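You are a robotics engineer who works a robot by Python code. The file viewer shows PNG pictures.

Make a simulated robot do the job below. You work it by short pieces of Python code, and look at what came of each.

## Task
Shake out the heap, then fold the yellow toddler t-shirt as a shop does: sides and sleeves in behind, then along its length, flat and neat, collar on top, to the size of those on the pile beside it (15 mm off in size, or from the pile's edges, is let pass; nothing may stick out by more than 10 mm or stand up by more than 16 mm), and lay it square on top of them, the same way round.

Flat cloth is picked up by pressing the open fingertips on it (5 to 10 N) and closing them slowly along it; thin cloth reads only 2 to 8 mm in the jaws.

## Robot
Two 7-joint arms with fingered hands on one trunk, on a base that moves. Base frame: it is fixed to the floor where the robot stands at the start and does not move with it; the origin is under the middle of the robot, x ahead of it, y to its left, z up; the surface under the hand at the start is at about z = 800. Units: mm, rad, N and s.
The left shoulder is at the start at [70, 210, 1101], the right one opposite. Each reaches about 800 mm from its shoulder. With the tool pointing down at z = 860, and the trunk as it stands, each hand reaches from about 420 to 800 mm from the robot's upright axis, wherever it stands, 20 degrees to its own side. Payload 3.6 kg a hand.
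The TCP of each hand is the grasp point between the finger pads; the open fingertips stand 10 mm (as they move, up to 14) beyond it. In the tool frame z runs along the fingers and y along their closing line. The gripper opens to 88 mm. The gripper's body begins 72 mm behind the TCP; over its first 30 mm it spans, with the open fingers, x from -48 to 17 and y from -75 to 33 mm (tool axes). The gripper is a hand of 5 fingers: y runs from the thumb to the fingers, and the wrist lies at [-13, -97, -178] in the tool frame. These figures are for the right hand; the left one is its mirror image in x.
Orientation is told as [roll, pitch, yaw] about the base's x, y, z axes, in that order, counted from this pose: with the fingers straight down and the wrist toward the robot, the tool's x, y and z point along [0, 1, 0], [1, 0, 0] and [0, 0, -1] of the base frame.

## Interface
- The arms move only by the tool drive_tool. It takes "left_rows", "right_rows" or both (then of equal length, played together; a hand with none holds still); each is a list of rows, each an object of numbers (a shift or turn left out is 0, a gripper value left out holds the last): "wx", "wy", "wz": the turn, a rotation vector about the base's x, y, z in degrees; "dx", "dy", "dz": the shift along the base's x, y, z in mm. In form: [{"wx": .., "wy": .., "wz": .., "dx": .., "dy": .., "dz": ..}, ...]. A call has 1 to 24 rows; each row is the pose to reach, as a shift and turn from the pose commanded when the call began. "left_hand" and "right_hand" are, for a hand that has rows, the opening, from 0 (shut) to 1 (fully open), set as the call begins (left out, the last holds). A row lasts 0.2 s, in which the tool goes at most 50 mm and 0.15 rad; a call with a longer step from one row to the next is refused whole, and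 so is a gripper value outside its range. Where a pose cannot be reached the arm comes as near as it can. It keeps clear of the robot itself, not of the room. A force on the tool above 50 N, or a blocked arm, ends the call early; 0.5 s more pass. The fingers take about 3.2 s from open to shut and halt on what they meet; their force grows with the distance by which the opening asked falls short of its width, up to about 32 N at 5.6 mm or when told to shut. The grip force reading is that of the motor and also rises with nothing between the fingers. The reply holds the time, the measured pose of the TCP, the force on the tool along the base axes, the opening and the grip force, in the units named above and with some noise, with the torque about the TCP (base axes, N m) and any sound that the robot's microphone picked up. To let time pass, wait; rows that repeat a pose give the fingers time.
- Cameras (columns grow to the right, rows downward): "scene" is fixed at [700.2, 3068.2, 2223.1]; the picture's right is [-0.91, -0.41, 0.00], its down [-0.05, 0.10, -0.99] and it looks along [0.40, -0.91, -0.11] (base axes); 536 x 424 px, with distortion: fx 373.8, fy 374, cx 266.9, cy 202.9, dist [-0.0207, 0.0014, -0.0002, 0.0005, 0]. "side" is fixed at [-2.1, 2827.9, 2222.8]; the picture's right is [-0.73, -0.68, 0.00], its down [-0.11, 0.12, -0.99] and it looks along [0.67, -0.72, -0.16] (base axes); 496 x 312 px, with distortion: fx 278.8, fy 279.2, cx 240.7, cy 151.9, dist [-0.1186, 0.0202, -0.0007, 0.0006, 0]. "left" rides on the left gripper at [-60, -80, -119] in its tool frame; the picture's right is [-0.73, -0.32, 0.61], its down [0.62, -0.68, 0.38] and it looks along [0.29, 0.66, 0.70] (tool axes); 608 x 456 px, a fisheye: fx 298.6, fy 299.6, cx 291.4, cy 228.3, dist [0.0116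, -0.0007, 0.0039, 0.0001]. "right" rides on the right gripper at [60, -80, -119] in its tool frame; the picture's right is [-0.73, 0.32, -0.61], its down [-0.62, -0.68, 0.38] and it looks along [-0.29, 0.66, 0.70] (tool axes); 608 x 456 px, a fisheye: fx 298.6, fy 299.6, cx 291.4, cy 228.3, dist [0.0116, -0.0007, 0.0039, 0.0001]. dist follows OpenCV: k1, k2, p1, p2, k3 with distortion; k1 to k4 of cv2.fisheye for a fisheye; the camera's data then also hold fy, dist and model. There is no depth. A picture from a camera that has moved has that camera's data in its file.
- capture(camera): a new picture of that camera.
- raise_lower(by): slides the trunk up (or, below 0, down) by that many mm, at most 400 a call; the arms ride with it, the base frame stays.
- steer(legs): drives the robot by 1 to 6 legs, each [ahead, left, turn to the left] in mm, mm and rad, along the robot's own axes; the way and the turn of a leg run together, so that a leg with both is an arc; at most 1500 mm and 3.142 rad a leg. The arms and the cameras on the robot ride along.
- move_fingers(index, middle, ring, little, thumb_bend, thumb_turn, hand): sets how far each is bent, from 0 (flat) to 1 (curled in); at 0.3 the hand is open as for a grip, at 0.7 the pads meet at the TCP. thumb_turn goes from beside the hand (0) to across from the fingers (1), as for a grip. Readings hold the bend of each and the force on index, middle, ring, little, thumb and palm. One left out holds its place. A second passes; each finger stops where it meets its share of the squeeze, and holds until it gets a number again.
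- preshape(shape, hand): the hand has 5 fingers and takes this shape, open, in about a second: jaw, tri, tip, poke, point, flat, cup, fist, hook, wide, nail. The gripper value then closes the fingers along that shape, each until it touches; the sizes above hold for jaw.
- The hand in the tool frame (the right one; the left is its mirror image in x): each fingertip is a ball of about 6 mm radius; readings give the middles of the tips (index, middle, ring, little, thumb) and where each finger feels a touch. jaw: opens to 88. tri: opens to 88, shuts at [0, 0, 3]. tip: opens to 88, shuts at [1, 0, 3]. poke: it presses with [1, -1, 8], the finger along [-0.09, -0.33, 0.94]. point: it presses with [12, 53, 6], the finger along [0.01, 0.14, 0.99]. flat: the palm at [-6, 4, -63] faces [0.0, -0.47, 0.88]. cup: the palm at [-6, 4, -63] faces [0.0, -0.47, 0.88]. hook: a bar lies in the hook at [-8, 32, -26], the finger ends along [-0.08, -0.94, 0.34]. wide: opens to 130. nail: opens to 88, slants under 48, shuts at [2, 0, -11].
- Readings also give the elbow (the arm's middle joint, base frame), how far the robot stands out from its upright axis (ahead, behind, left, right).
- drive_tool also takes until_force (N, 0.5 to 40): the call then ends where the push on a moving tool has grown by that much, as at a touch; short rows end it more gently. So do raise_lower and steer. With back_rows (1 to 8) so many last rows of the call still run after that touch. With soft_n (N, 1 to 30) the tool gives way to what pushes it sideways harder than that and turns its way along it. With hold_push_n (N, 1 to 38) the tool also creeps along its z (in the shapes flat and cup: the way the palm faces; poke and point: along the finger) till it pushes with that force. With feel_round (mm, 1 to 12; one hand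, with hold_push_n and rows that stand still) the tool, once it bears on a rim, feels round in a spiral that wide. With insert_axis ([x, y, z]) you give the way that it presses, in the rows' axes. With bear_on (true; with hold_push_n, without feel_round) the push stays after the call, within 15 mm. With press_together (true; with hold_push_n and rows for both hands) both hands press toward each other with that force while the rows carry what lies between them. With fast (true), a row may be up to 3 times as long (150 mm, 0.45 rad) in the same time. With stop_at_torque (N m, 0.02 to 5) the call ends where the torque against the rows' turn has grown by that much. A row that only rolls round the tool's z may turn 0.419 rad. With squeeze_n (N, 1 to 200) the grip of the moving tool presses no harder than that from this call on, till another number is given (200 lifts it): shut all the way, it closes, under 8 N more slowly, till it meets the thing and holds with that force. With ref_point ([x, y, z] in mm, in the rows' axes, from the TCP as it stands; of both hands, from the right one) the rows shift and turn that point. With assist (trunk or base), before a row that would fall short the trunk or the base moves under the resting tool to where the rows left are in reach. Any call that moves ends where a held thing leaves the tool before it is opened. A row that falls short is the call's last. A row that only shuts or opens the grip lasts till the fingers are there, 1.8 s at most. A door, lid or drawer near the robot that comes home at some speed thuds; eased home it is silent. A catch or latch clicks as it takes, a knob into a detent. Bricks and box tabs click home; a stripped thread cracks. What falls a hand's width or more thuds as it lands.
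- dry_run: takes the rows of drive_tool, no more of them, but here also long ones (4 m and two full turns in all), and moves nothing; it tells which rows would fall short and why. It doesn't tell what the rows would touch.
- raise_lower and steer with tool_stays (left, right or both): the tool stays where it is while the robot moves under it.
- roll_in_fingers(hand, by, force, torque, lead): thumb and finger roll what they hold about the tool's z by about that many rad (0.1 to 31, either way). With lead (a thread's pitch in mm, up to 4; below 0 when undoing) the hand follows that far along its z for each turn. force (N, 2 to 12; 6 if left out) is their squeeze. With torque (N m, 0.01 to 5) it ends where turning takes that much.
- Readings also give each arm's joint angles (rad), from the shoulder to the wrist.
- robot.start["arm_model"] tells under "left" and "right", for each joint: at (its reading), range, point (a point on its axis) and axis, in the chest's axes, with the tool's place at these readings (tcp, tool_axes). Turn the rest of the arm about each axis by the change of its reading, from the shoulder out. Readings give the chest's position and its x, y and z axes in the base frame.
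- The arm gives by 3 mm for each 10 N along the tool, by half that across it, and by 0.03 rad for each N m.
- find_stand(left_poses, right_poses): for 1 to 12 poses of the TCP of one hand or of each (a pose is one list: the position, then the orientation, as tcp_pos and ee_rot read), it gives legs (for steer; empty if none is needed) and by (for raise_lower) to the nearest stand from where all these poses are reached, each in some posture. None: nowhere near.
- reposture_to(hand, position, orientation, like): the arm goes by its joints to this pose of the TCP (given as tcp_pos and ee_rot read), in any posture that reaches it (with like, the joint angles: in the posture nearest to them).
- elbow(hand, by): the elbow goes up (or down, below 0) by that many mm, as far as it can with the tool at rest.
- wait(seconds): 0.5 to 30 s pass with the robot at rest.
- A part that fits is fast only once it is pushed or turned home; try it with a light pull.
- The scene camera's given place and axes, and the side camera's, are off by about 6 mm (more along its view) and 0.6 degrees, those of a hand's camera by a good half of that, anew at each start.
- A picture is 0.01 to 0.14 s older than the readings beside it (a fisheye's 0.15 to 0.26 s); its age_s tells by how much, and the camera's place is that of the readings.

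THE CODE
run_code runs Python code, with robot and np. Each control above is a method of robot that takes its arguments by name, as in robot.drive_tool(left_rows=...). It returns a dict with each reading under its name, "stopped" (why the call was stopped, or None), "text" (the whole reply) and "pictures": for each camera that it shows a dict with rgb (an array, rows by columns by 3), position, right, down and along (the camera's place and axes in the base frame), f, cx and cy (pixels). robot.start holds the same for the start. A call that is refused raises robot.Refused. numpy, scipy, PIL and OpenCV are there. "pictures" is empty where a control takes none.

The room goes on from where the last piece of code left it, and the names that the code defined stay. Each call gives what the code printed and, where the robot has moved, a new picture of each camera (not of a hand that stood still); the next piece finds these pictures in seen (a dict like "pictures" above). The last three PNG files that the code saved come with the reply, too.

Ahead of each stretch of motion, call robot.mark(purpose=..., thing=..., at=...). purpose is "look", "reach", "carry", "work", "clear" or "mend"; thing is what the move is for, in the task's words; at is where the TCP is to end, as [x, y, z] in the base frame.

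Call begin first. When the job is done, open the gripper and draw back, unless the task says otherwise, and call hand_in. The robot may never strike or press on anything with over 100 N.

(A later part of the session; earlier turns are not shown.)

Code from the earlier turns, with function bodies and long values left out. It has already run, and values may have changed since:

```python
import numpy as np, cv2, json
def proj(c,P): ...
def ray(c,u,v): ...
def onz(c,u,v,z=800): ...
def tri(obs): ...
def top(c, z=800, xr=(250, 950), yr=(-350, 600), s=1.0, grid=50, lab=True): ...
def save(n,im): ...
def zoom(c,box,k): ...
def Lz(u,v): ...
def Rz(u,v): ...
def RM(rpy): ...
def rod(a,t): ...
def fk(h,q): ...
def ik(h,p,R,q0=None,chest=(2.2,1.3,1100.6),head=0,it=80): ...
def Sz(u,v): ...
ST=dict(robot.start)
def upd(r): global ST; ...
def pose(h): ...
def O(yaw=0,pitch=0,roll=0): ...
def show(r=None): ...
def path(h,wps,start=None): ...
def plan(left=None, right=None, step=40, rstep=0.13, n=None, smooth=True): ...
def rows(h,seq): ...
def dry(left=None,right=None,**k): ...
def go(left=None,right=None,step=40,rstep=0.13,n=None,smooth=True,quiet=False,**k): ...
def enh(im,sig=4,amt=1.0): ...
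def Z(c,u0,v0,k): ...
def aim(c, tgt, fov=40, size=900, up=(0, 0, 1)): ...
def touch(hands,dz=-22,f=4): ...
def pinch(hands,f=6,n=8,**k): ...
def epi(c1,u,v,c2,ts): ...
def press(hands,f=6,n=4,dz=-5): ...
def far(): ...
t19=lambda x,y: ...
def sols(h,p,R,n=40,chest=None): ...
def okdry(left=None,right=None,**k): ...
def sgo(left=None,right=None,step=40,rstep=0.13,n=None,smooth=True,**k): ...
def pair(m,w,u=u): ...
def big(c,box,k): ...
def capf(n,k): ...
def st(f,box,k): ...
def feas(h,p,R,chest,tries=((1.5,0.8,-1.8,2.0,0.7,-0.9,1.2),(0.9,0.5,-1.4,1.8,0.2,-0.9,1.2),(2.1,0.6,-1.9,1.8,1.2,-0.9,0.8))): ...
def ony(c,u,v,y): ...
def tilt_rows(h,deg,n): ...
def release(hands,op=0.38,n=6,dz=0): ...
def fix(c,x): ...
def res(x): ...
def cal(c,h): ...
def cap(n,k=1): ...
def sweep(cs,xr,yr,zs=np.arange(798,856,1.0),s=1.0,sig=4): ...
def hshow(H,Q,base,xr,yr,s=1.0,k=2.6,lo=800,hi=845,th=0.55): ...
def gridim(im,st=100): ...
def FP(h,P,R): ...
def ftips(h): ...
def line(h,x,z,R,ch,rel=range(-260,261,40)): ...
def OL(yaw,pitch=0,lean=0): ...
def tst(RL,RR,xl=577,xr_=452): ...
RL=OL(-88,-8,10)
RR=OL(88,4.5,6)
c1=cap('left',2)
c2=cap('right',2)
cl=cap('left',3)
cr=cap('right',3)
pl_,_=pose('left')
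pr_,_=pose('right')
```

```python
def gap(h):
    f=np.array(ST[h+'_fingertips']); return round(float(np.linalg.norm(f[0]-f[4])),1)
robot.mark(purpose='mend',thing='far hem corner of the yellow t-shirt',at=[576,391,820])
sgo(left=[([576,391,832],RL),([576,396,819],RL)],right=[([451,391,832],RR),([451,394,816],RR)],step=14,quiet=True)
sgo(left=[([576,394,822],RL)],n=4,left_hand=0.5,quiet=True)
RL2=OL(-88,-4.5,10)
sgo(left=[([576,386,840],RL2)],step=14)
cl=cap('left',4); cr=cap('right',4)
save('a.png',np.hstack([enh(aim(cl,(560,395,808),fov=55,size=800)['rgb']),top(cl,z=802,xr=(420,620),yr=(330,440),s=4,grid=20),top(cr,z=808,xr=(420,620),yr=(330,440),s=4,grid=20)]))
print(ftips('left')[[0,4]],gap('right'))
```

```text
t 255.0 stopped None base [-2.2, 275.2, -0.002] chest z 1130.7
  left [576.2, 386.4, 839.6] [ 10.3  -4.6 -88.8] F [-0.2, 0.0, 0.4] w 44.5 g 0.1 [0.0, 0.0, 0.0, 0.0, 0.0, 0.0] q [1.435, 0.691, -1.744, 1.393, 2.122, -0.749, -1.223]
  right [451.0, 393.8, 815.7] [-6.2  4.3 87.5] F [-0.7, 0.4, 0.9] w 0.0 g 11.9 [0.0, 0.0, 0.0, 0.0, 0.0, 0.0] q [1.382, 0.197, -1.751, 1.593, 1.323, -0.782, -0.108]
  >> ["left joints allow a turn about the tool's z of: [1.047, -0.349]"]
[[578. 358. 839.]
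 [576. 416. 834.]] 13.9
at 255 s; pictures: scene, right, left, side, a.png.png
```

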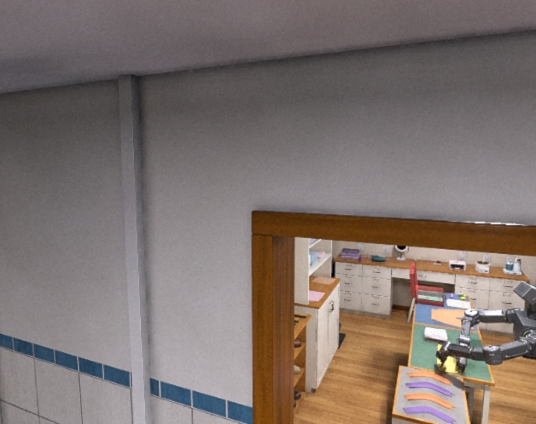

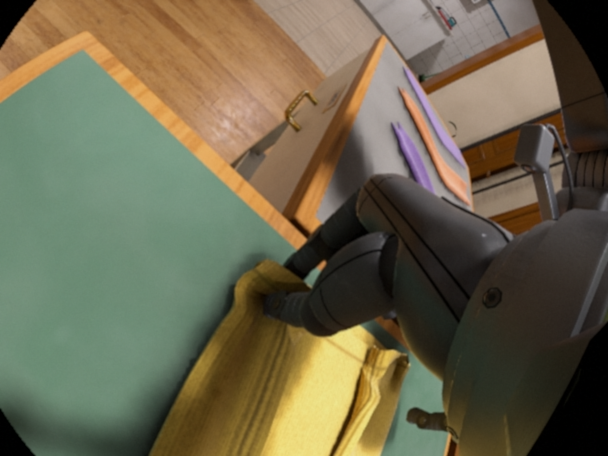

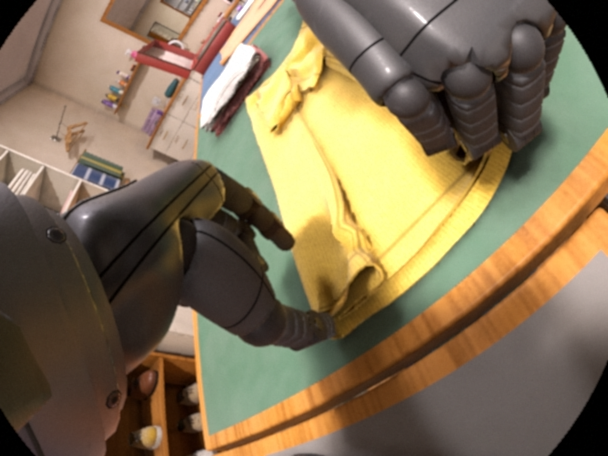

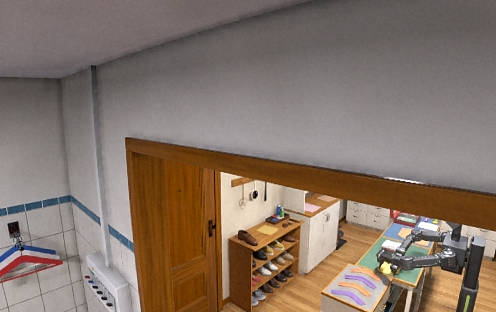

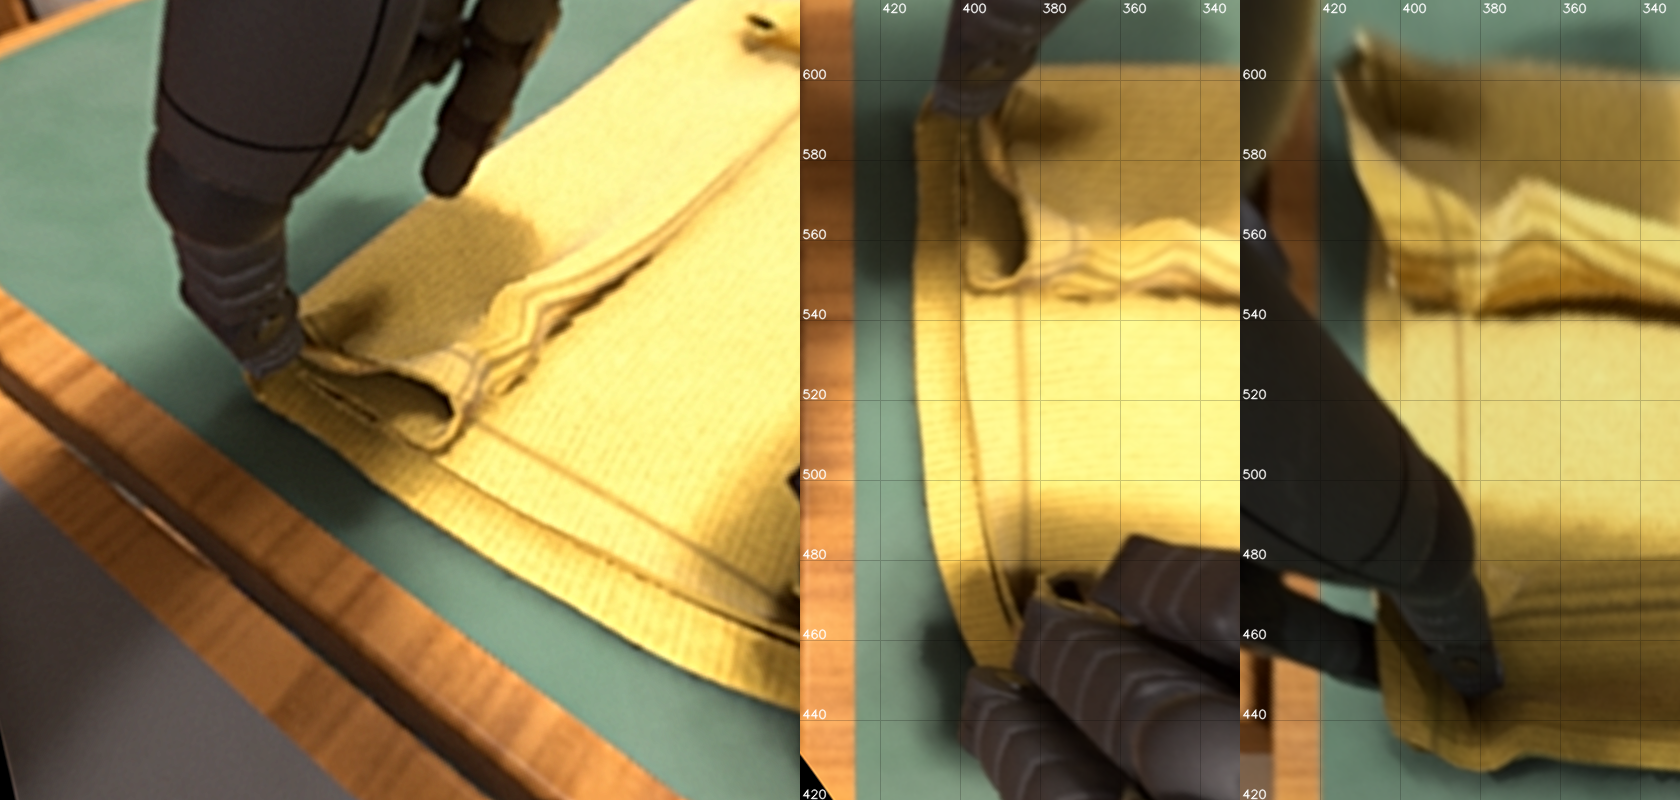

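```python
RL=OL(-88,-2,10)
robot.mark(purpose='mend',thing='far hem corner of the yellow t-shirt',at=[577,383,812])
sgo(left=[([576,382,819],RL)],step=10,left_hand=0.44,quiet=True)
press(['left'],f=7)
print(ftips('left')[[0,4]],ST['left_fingertips'])
cl=cap('left',3)
save('a.png',enh(aim(cl,(570,390,808),fov=50,size=700)['rgb']))
```

```text
t 257.1 stopped None base [-2.2, 275.2, -0.002] chest z 1130.9
  left [576.4, 381.0, 811.5] [ 10.   -2.5 -88.3] F [-1.2, 0.8, 7.5] w 38.2 g 0.0 [0.0, 0.0, 0.0, 0.1, 0.1, 0.1] q [1.395, 0.642, -1.763, 1.347, 2.077, -0.721, -1.206]
  right [450.5, 393.6, 816.0] [-6.3  4.2 87.5] F [-0.5, 0.2, 0.3] w 0.0 g 12.0 [0.0, 0.0, 0.0, 0.0, 0.1, 0.1] q [1.381, 0.197, -1.751, 1.592, 1.325, -0.782, -0.11]
  >> ["left joints allow a turn about the tool's z of: [1.047, -0.349]"]
[[578. 355. 809.]
 [577. 407. 808.]] [[-0.1, 25.7, 3.6], [7.2, -2.5, -38.9], [20.7, -6.5, -46.7], [31.4, -6.6, -52.0], [0.5, -25.8, 2.2]]
at 257 s; pictures: scene, left, side, a.png.png
```

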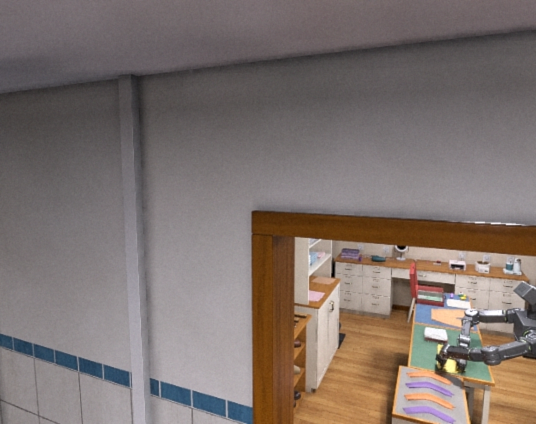

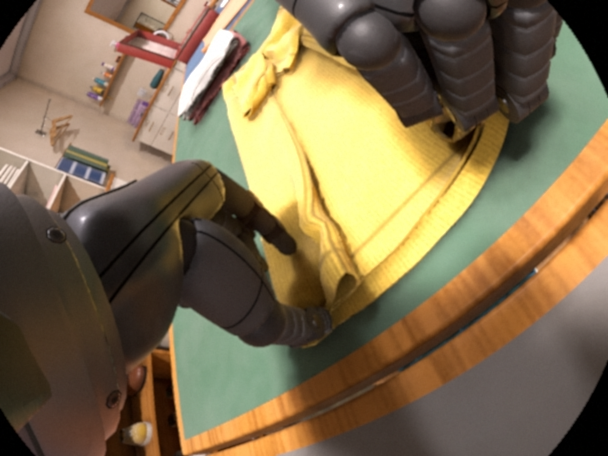

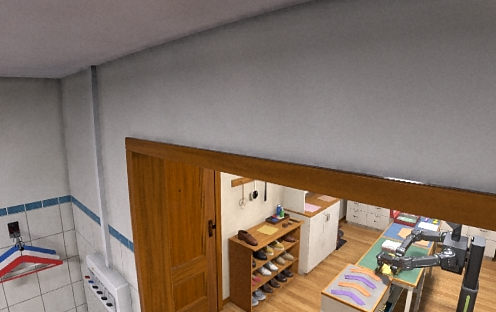

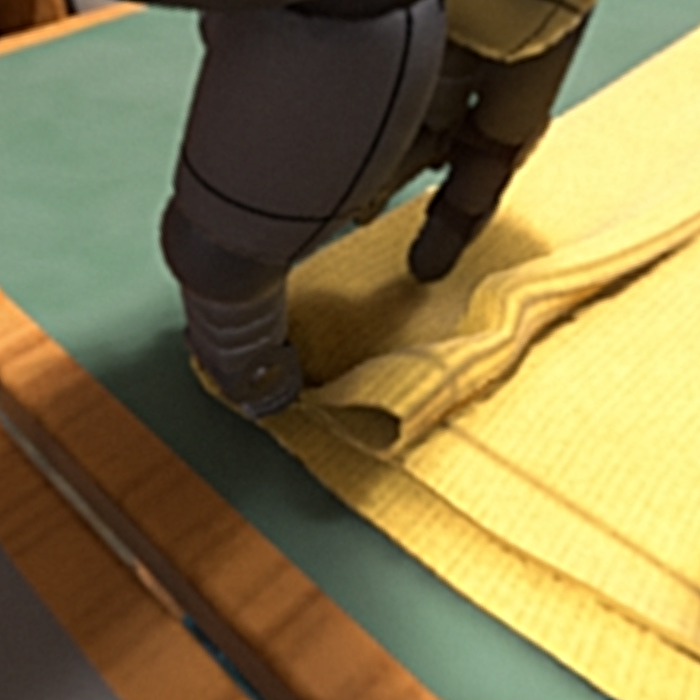

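```python
pinch(['left'],f=7,n=8,squeeze_n=12)
print(gap('left'),ftips('left')[[0,4]])
robot.mark(purpose='work',thing='fold the yellow t-shirt along its length',at=[576,372,856])
sgo(left=[([576,380,828],RL),([576,370,856],RL)],right=[([451,390,828],RR),([451,380,856],RR)],step=12)
print(gap('left'),gap('right'))
cl=cap('left',3); cr=cap('right',3)
save('a.png',np.hstack([enh(aim(c,(520,375,840),fov=85,size=800)['rgb']) for c in (cl,cr)]))
pl_,_=pose('left'); pr_,_=pose('right')
save('b.png',np.hstack([enh(aim(cl,pl_+[-5,0,-8],fov=38,size=800)['rgb']),enh(aim(cl,pr_+[15,0,-8],fov=40,size=800)['rgb'])]))
```

```text
t 261.2 stopped None base [-2.1, 275.2, -0.002] chest z 1130.7
  left [576.5, 379.8, 812.1] [ 10.   -2.7 -88.4] F [-2.0, -2.0, 7.6] w 2.0 g 12.1 [0.0, 0.0, 0.0, 0.0, 0.0, 0.0] q [1.393, 0.642, -1.758, 1.347, 2.079, -0.723, -1.21]
  right [450.6, 393.4, 816.0] [-6.2  4.2 87.5] F [-0.3, 0.4, 0.8] w 0.0 g 11.9 [0.0, 0.1, 0.1, 0.1, 0.0, 0.0] q [1.381, 0.197, -1.751, 1.592, 1.325, -0.782, -0.112]
  >> ["left joints allow a turn about the tool's z of: [1.047, -0.349]"]
14.9 [[577. 372. 808.]
 [578. 387. 809.]]
t 262.5 stopped None base [-2.2, 275.2, -0.002] chest z 1131.1
  left [576.0, 371.3, 853.0] [  9.8  -2.3 -88.4] F [-0.1, 0.1, -0.3] w 2.0 g 11.6 [0.1, 0.0, 0.1, 0.1, 0.0, 0.0] q [1.478, 0.654, -1.756, 1.415, 2.047, -0.764, -1.1]
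  right [451.2, 380.7, 855.8] [-5.8  4.4 87.6] F [0.1, -0.2, -0.3] w 0.0 g 11.9 [0.0, 0.0, 0.0, 0.0, 0.1, 0.0] q [1.459, 0.251, -1.717, 1.67, 1.398, -0.833, -0.106]
  >> ["left joints allow a turn about the tool's z of: [1.047, -0.349]", "right joints allow a turn about the tool's z of: [1.92, -1.222]"]
14.7 13.9
at 263 s; pictures: scene, right, left, side, a.png.png, b.png.png
```

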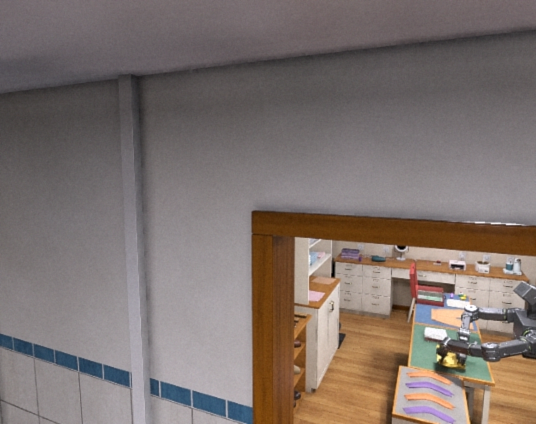

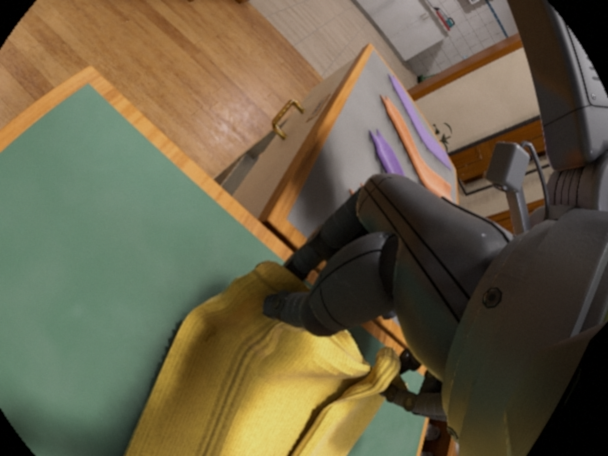

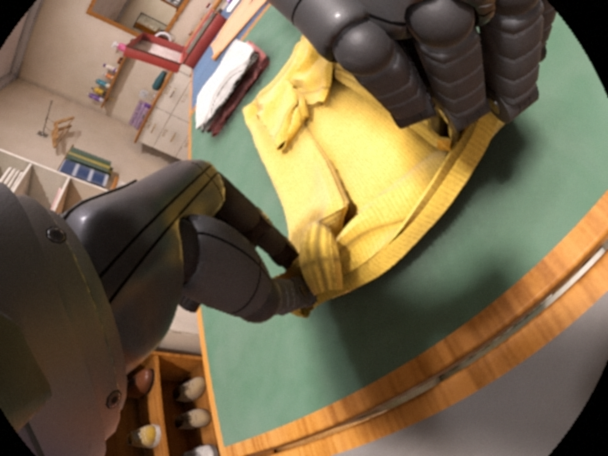

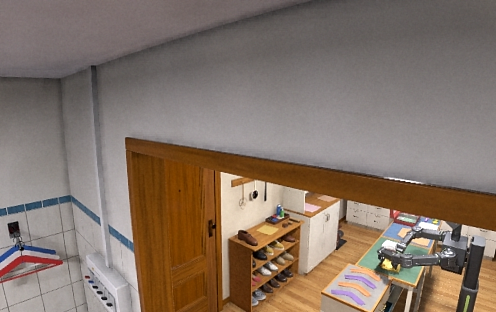

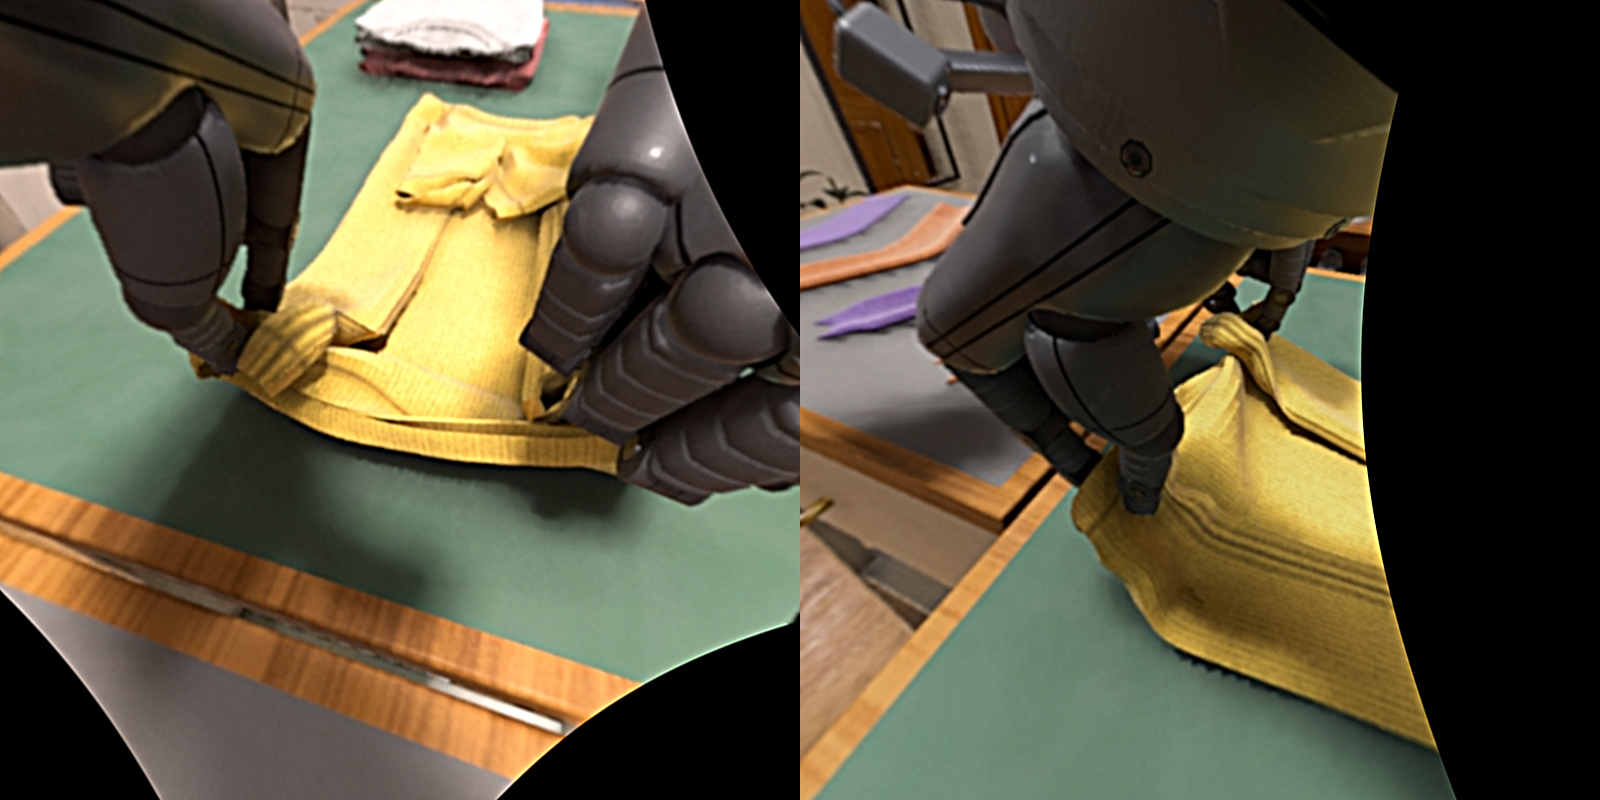

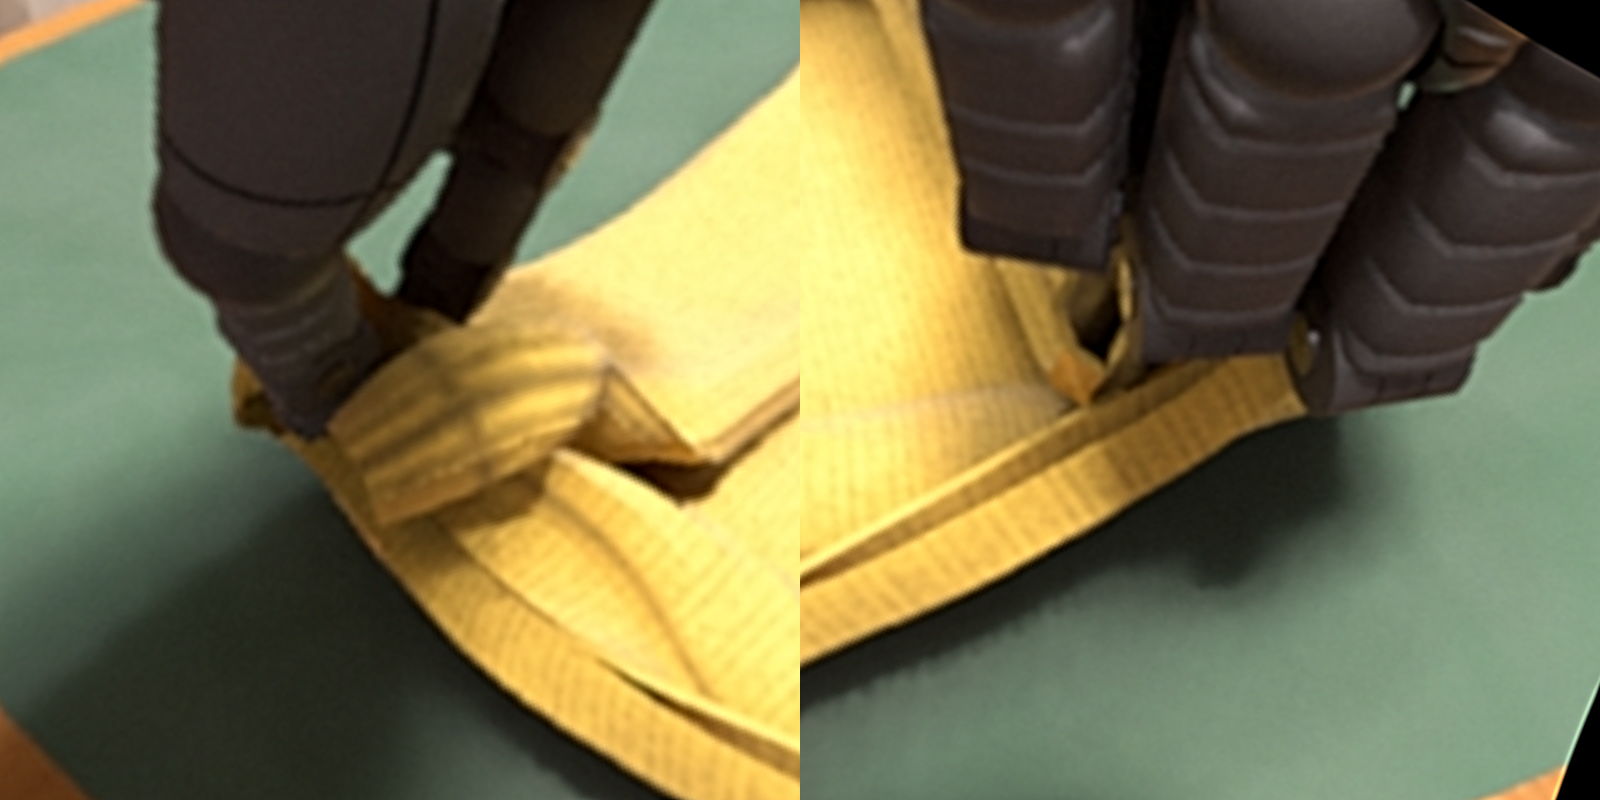

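```python
xr=(400,640);yr=(0,330)
cs=cap('scene',6)
save('a.png',top(cl,z=806,xr=xr,yr=yr,s=3,grid=25)); save('b.png',big(cs,(415,325,490,382),10))
print(ST['left_fingertips'],ST['right_fingertips'])
for ym in (300,200,100,70):
    print(ym,okdry(left=[([574,ym+12,930 if ym>150 else 835],OL(-88,-2,12))],right=[([449,ym,930 if ym>150 else 835],OL(88,0,6))]))
```

```text
[[-1.0, 7.0, 4.6], [7.4, -1.3, -49.7], [21.7, -4.1, -55.2], [30.8, -5.4, -59.2], [1.0, -7.5, 3.3]] [[2.2, 1.1, 3.7], [-7.0, -2.1, -48.9], [-21.6, -2.9, -54.3], [-30.8, -4.8, -58.6], [-1.3, -12.3, 2.4]]
300 True
200 True
100 True
70 True
at 263 s; pictures: scene, side, a.png.png, b.png.png
```

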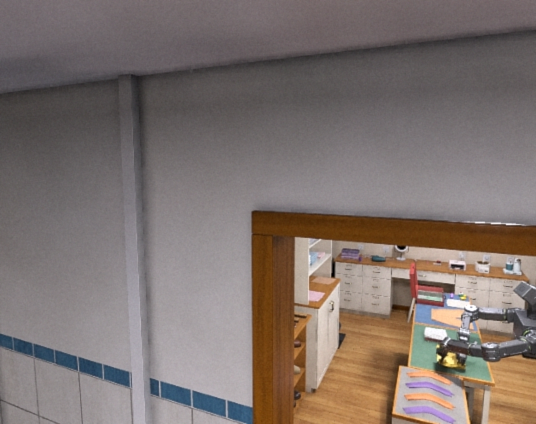

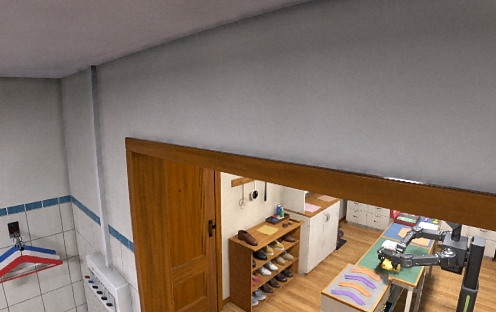

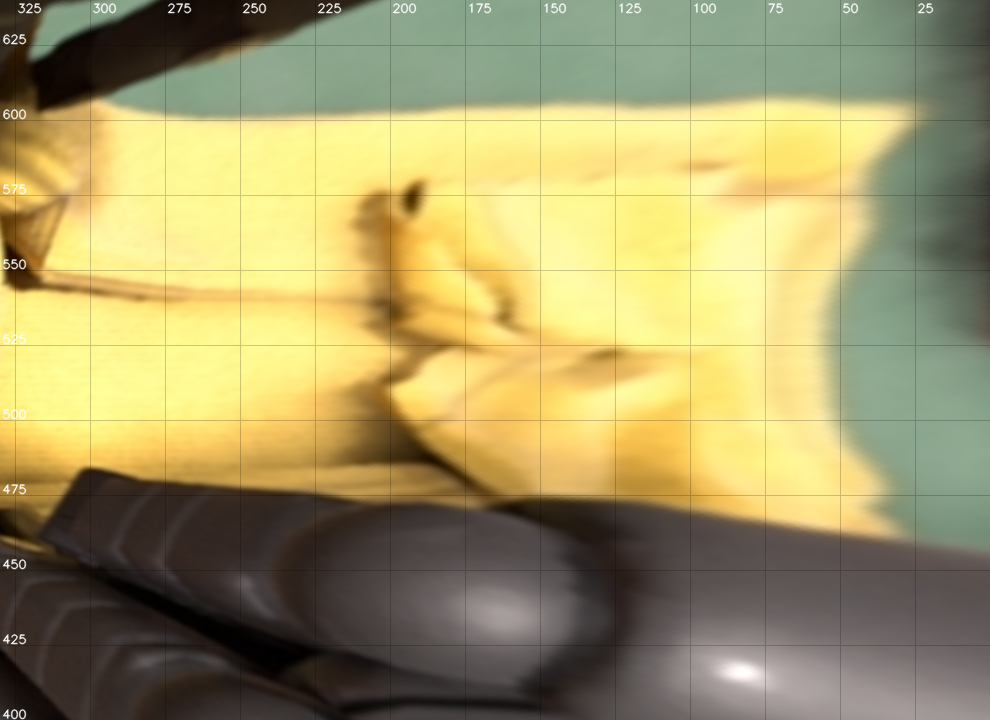

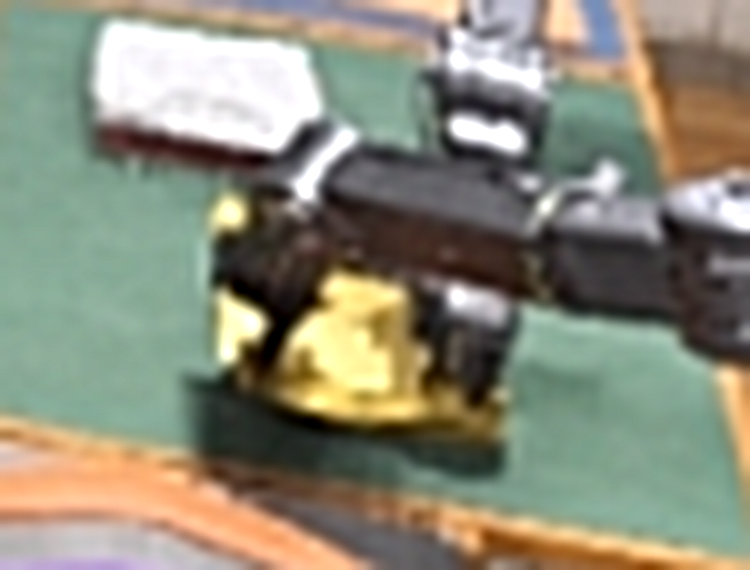

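```python
robot.mark(purpose='work',thing='fold the yellow t-shirt along its length',at=[578,150,905])
Ls=[];Rs=[]
for th in (35,55,75,95,112,126):
    c,s=np.cos(np.radians(th)),np.sin(np.radians(th)); f=(th-17)/(126-17)
    Ls.append(([576+2*f,234+140*c,810+122*s],OL(-88,-2+14*f,10+2*f)))
    Rs.append(([451+2*f,232+157*c,810+135*s],OL(88,4.5-18*f,6)))
sgo(left=Ls,right=Rs,step=22)
print(gap('left'),gap('right'))
cl=cap('left',4); cr=cap('right',4); cs=cap('scene',6)
xr=(400,640);yr=(0,260)
save('a.png',np.hstack([top(cl,z=804,xr=xr,yr=yr,s=2.6,grid=25),top(cr,z=804,xr=xr,yr=yr,s=2.6,grid=25)]))
save('b.png',np.hstack([enh(aim(c,(520,170,850),fov=90,size=800)['rgb']) for c in (cl,cr)]))
```

```text
t 266.4 stopped None base [-2.2, 275.2, -0.002] chest z 1130.0
  left [578.7, 151.2, 907.6] [ 12.5  11.4 -85.3] F [-0.3, -0.5, -0.1] w 1.5 g 11.8 [0.1, 0.0, 0.0, 0.0, 0.1, 0.1] q [1.679, -0.049, -1.878, 1.033, 1.871, -0.873, -0.562]
  right [453.5, 139.2, 918.7] [ -6.2 -13.6  89.2] F [-0.9, 1.1, 0.0] w 0.0 g 12.2 [0.0, 0.0, 0.1, 0.0, 0.1, 0.1] q [1.307, 1.103, -1.443, 1.962, 2.049, -0.826, -0.995]
  >> ["left joints allow a turn about the tool's z of: [0.524, -1.396]", "right joints allow a turn about the tool's z of: [0.524, -1.745]"]
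16.7 13.9
at 266 s; pictures: scene, right, left, side, a.png.png, b.png.png
```

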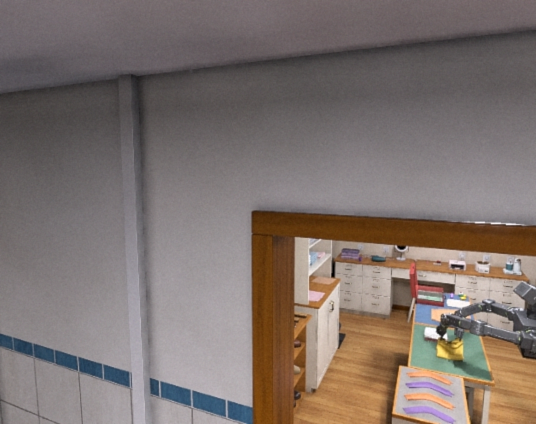

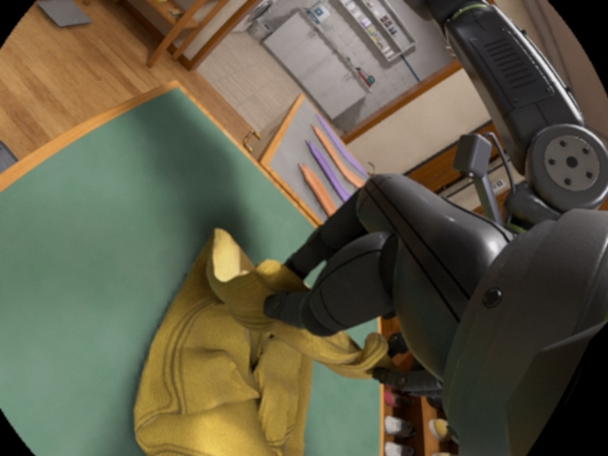

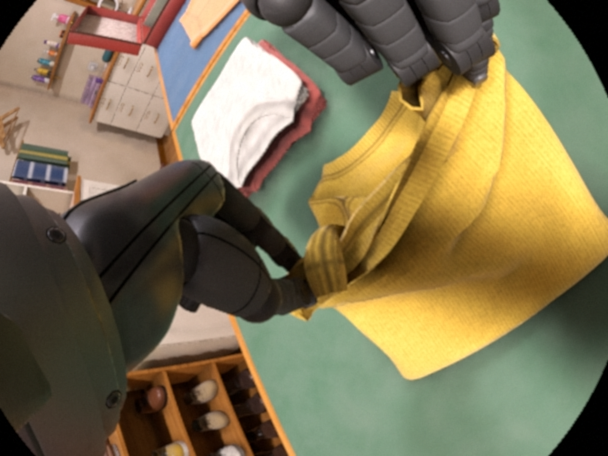

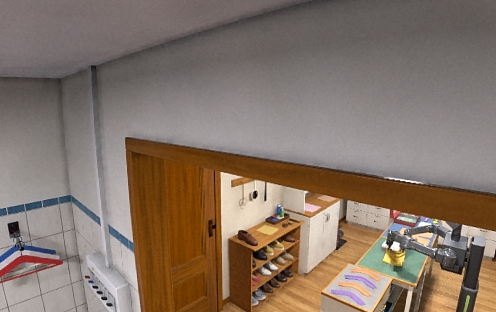

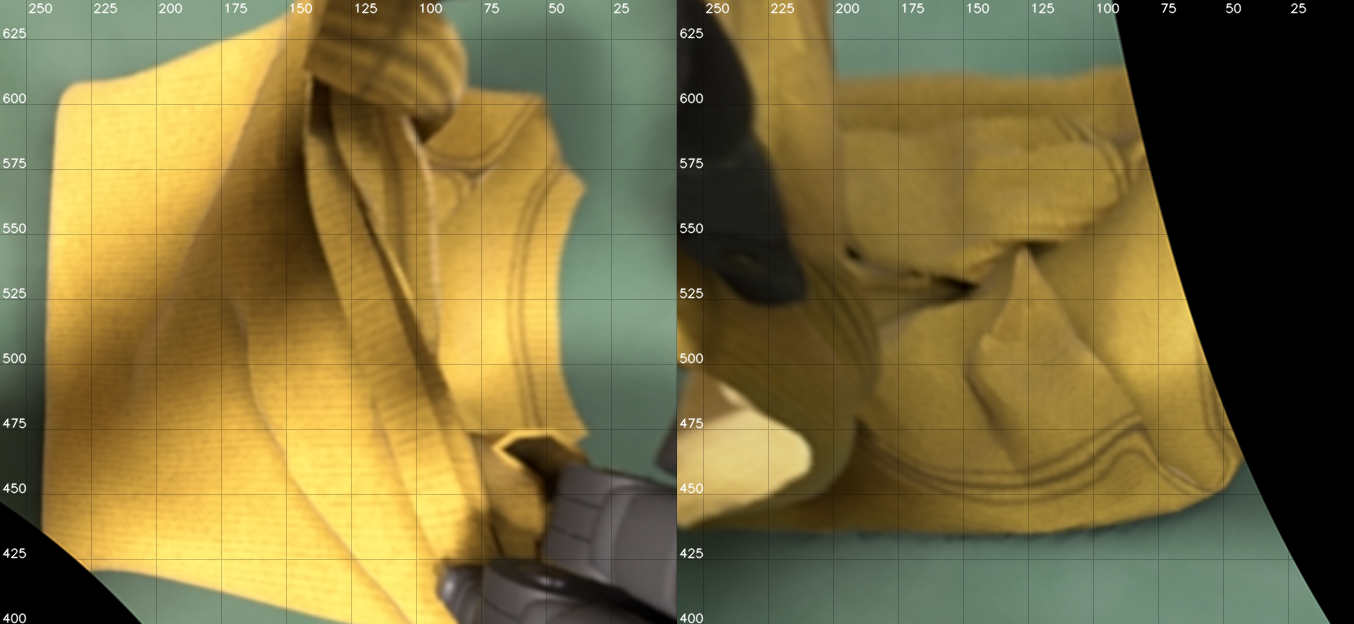

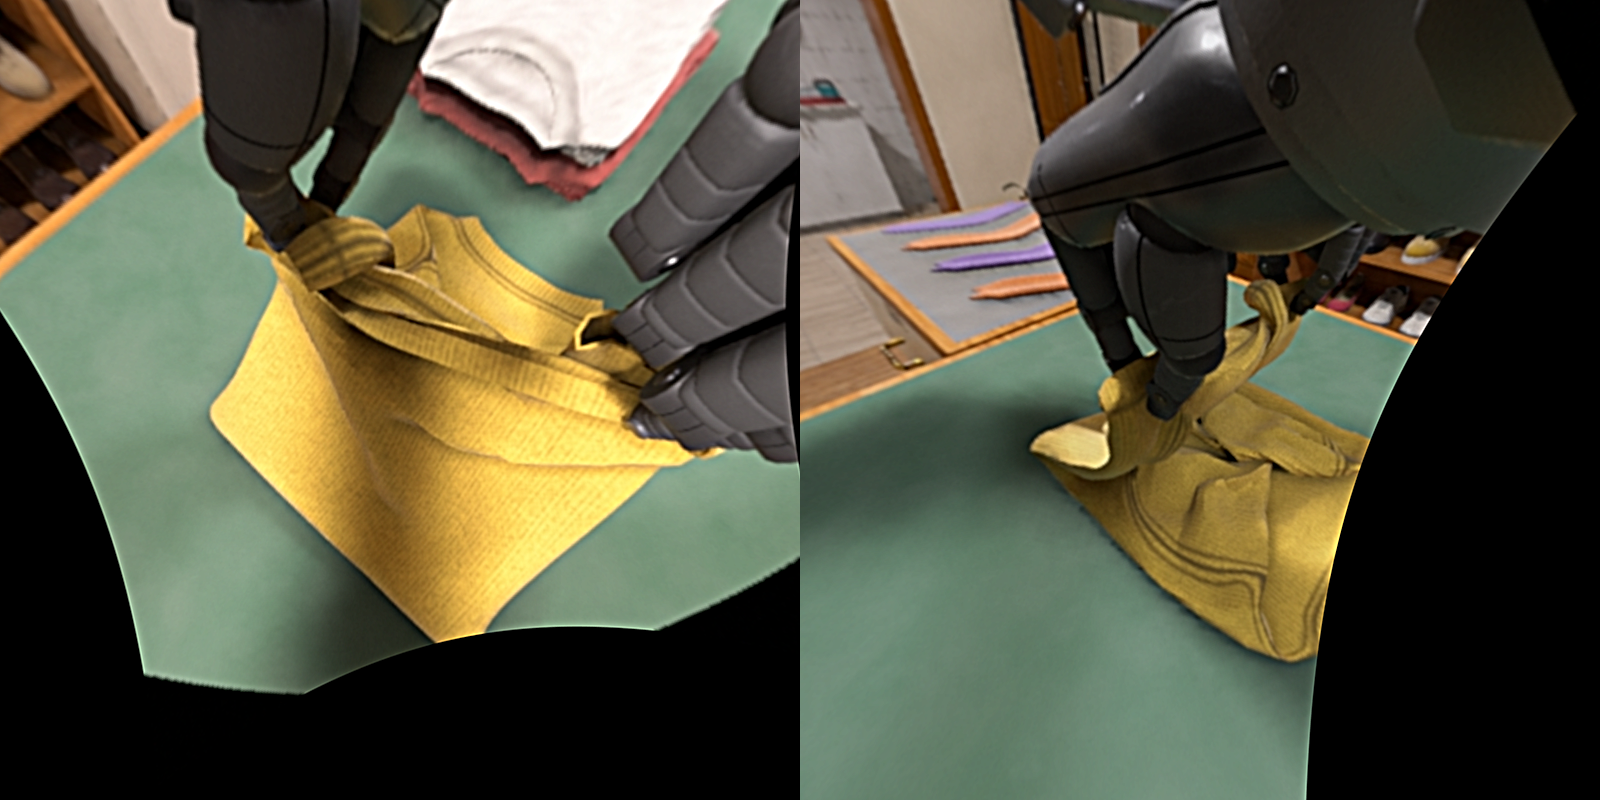

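```python
print(ST['left_fingertips'])
robot.mark(purpose='work',thing='fold the yellow t-shirt along its length',at=[583,92,836])
sgo(left=[([581,116,880],OL(-88,14,12)),([583,92,838],OL(-88,16,12))],right=[([455,101,886],OL(88,-18,6)),([456,74,838],OL(88,-22,6))],step=18)
print(gap('left'),gap('right'),ST['left_fingertips'])
cl=cap('left',4); cr=cap('right',4); cs=cap('scene',6)
xr=(400,640);yr=(0,260)
save('a.png',np.hstack([top(cl,z=815,xr=xr,yr=yr,s=2.6,grid=25),top(cr,z=815,xr=xr,yr=yr,s=2.6,grid=25)]))
save('b.png',np.hstack([enh(aim(c,(520,100,820),fov=90,size=800)['rgb']) for c in (cl,cr)])); save('c.png',big(cs,(415,325,490,382),10))
```

```text
[[-1.0, 7.0, 4.6], [7.4, -1.3, -49.7], [21.7, -4.1, -55.2], [30.8, -5.4, -59.2], [0.8, -9.5, 3.0]]
DRY: left hand would fall short: row 6 (row 6: joint 2 at its end (1 is at the shoulder); short by 7.0 mm and 0.0 rad; the last pose is in reach with the trunk moved by -50.0 mm; with assist the robot looks for a place from which the rows are in reach)
Traceback (most recent call last):
  File "code120", line 3, in <module>
    sgo(left=[([581,116,880],OL(-88,14,12)),([583,92,838],OL(-88,16,12))],right=[([455,101,886],OL(88,-18,6)),([456,74,838],OL(88,-22,6))],step=18)
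    ~~~^^^^^^^^^^^^^^^^^^^^^^^^^^^^^^^^^^^^^^^^^^^^^^^^^^^^^^^^^^^^^^^^^^^^^^^^^^^^^^^^^^^^^^^^^^^^^^^^^^^^^^^^^^^^^^^^^^^^^^^^^^^^^^^^^^^^^^^^^^^^
  File "code37", line 10, in sgo
    if not okdry(left,right,step=step,rstep=rstep,n=n,smooth=smooth): raise RuntimeError('out of reach')
                                                                      ^^^^^^^^^^^^^^^^^^^^^^^^^^^^^^^^^^
RuntimeError: out of reach
at 266 s; pictures: scene, side
```

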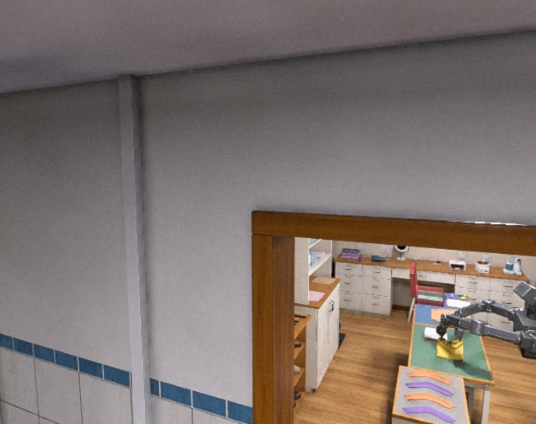

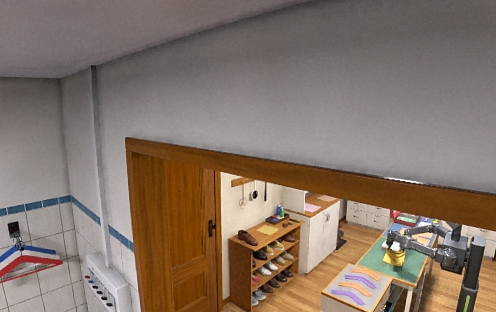

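```python
r=upd(robot.steer(legs=[[0,-130,0]],tool_stays='both')); show()
sgo(left=[([581,116,880],OL(-88,14,12)),([583,92,838],OL(-88,16,12))],right=[([455,101,886],OL(88,-18,6)),([456,74,838],OL(88,-22,6))],step=18)
print(gap('left'),gap('right'),ST['left_fingertips'])
cl=cap('left',4); cr=cap('right',4); cs=cap('scene',6)
xr=(400,640);yr=(0,260)
save('a.png',np.hstack([top(cl,z=815,xr=xr,yr=yr,s=2.6,grid=25),top(cr,z=815,xr=xr,yr=yr,s=2.6,grid=25)]))
save('b.png',np.hstack([enh(aim(c,(520,100,820),fov=90,size=800)['rgb']) for c in (cl,cr)])); save('c.png',big(cs,(415,325,490,382),10))
```

```text
t 269.5 stopped None base [0.7, 145.9, -0.005] chest z 1130.5
  left [578.5, 151.3, 908.2] [ 12.4  11.8 -85.4] F [-0.4, -1.5, -0.2] w 1.5 g 12.0 [0.0, 0.0, 0.0, 0.0, 0.1, 0.0] q [1.723, 0.342, -1.897, 1.388, 1.833, -0.85, -0.614]
  right [453.5, 139.2, 919.2] [ -6.5 -13.9  89.2] F [-0.6, 0.6, -0.3] w 0.0 g 12.3 [0.1, 0.0, 0.0, 0.0, 0.0, 0.0] q [1.395, 0.764, -1.553, 1.958, 1.724, -0.667, -0.546]
t 271.2 stopped None base [0.7, 146.1, -0.005] chest z 1131.1
  left [582.7, 92.4, 837.7] [ 12.4  15.2 -84.9] F [-0.8, -0.5, 0.2] w 1.2 g 12.3 [0.0, 0.1, 0.0, 0.0, 0.1, 0.1] q [1.595, 0.091, -1.962, 1.14, 1.784, -0.801, -0.579]
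  right [455.9, 74.7, 838.5] [ -6.7 -22.   90.3] F [-0.4, 1.7, -0.1] w 0.0 g 12.2 [0.0, 0.1, 0.1, 0.0, 0.0, 0.0] q [1.04, 0.922, -1.41, 1.836, 2.063, -0.625, -1.197]
  >> ["left joints allow a turn about the tool's z of: [0.524, -0.349]", "right joints allow a turn about the tool's z of: [0.349, -2.618]"]
16.7 13.9 [[-1.0, 7.0, 4.6], [7.4, -1.3, -49.7], [21.7, -4.1, -55.2], [30.8, -5.4, -59.2], [0.8, -9.5, 3.0]]
at 271 s; pictures: scene, right, left, side, a.png.png, b.png.png, c.png.png
```

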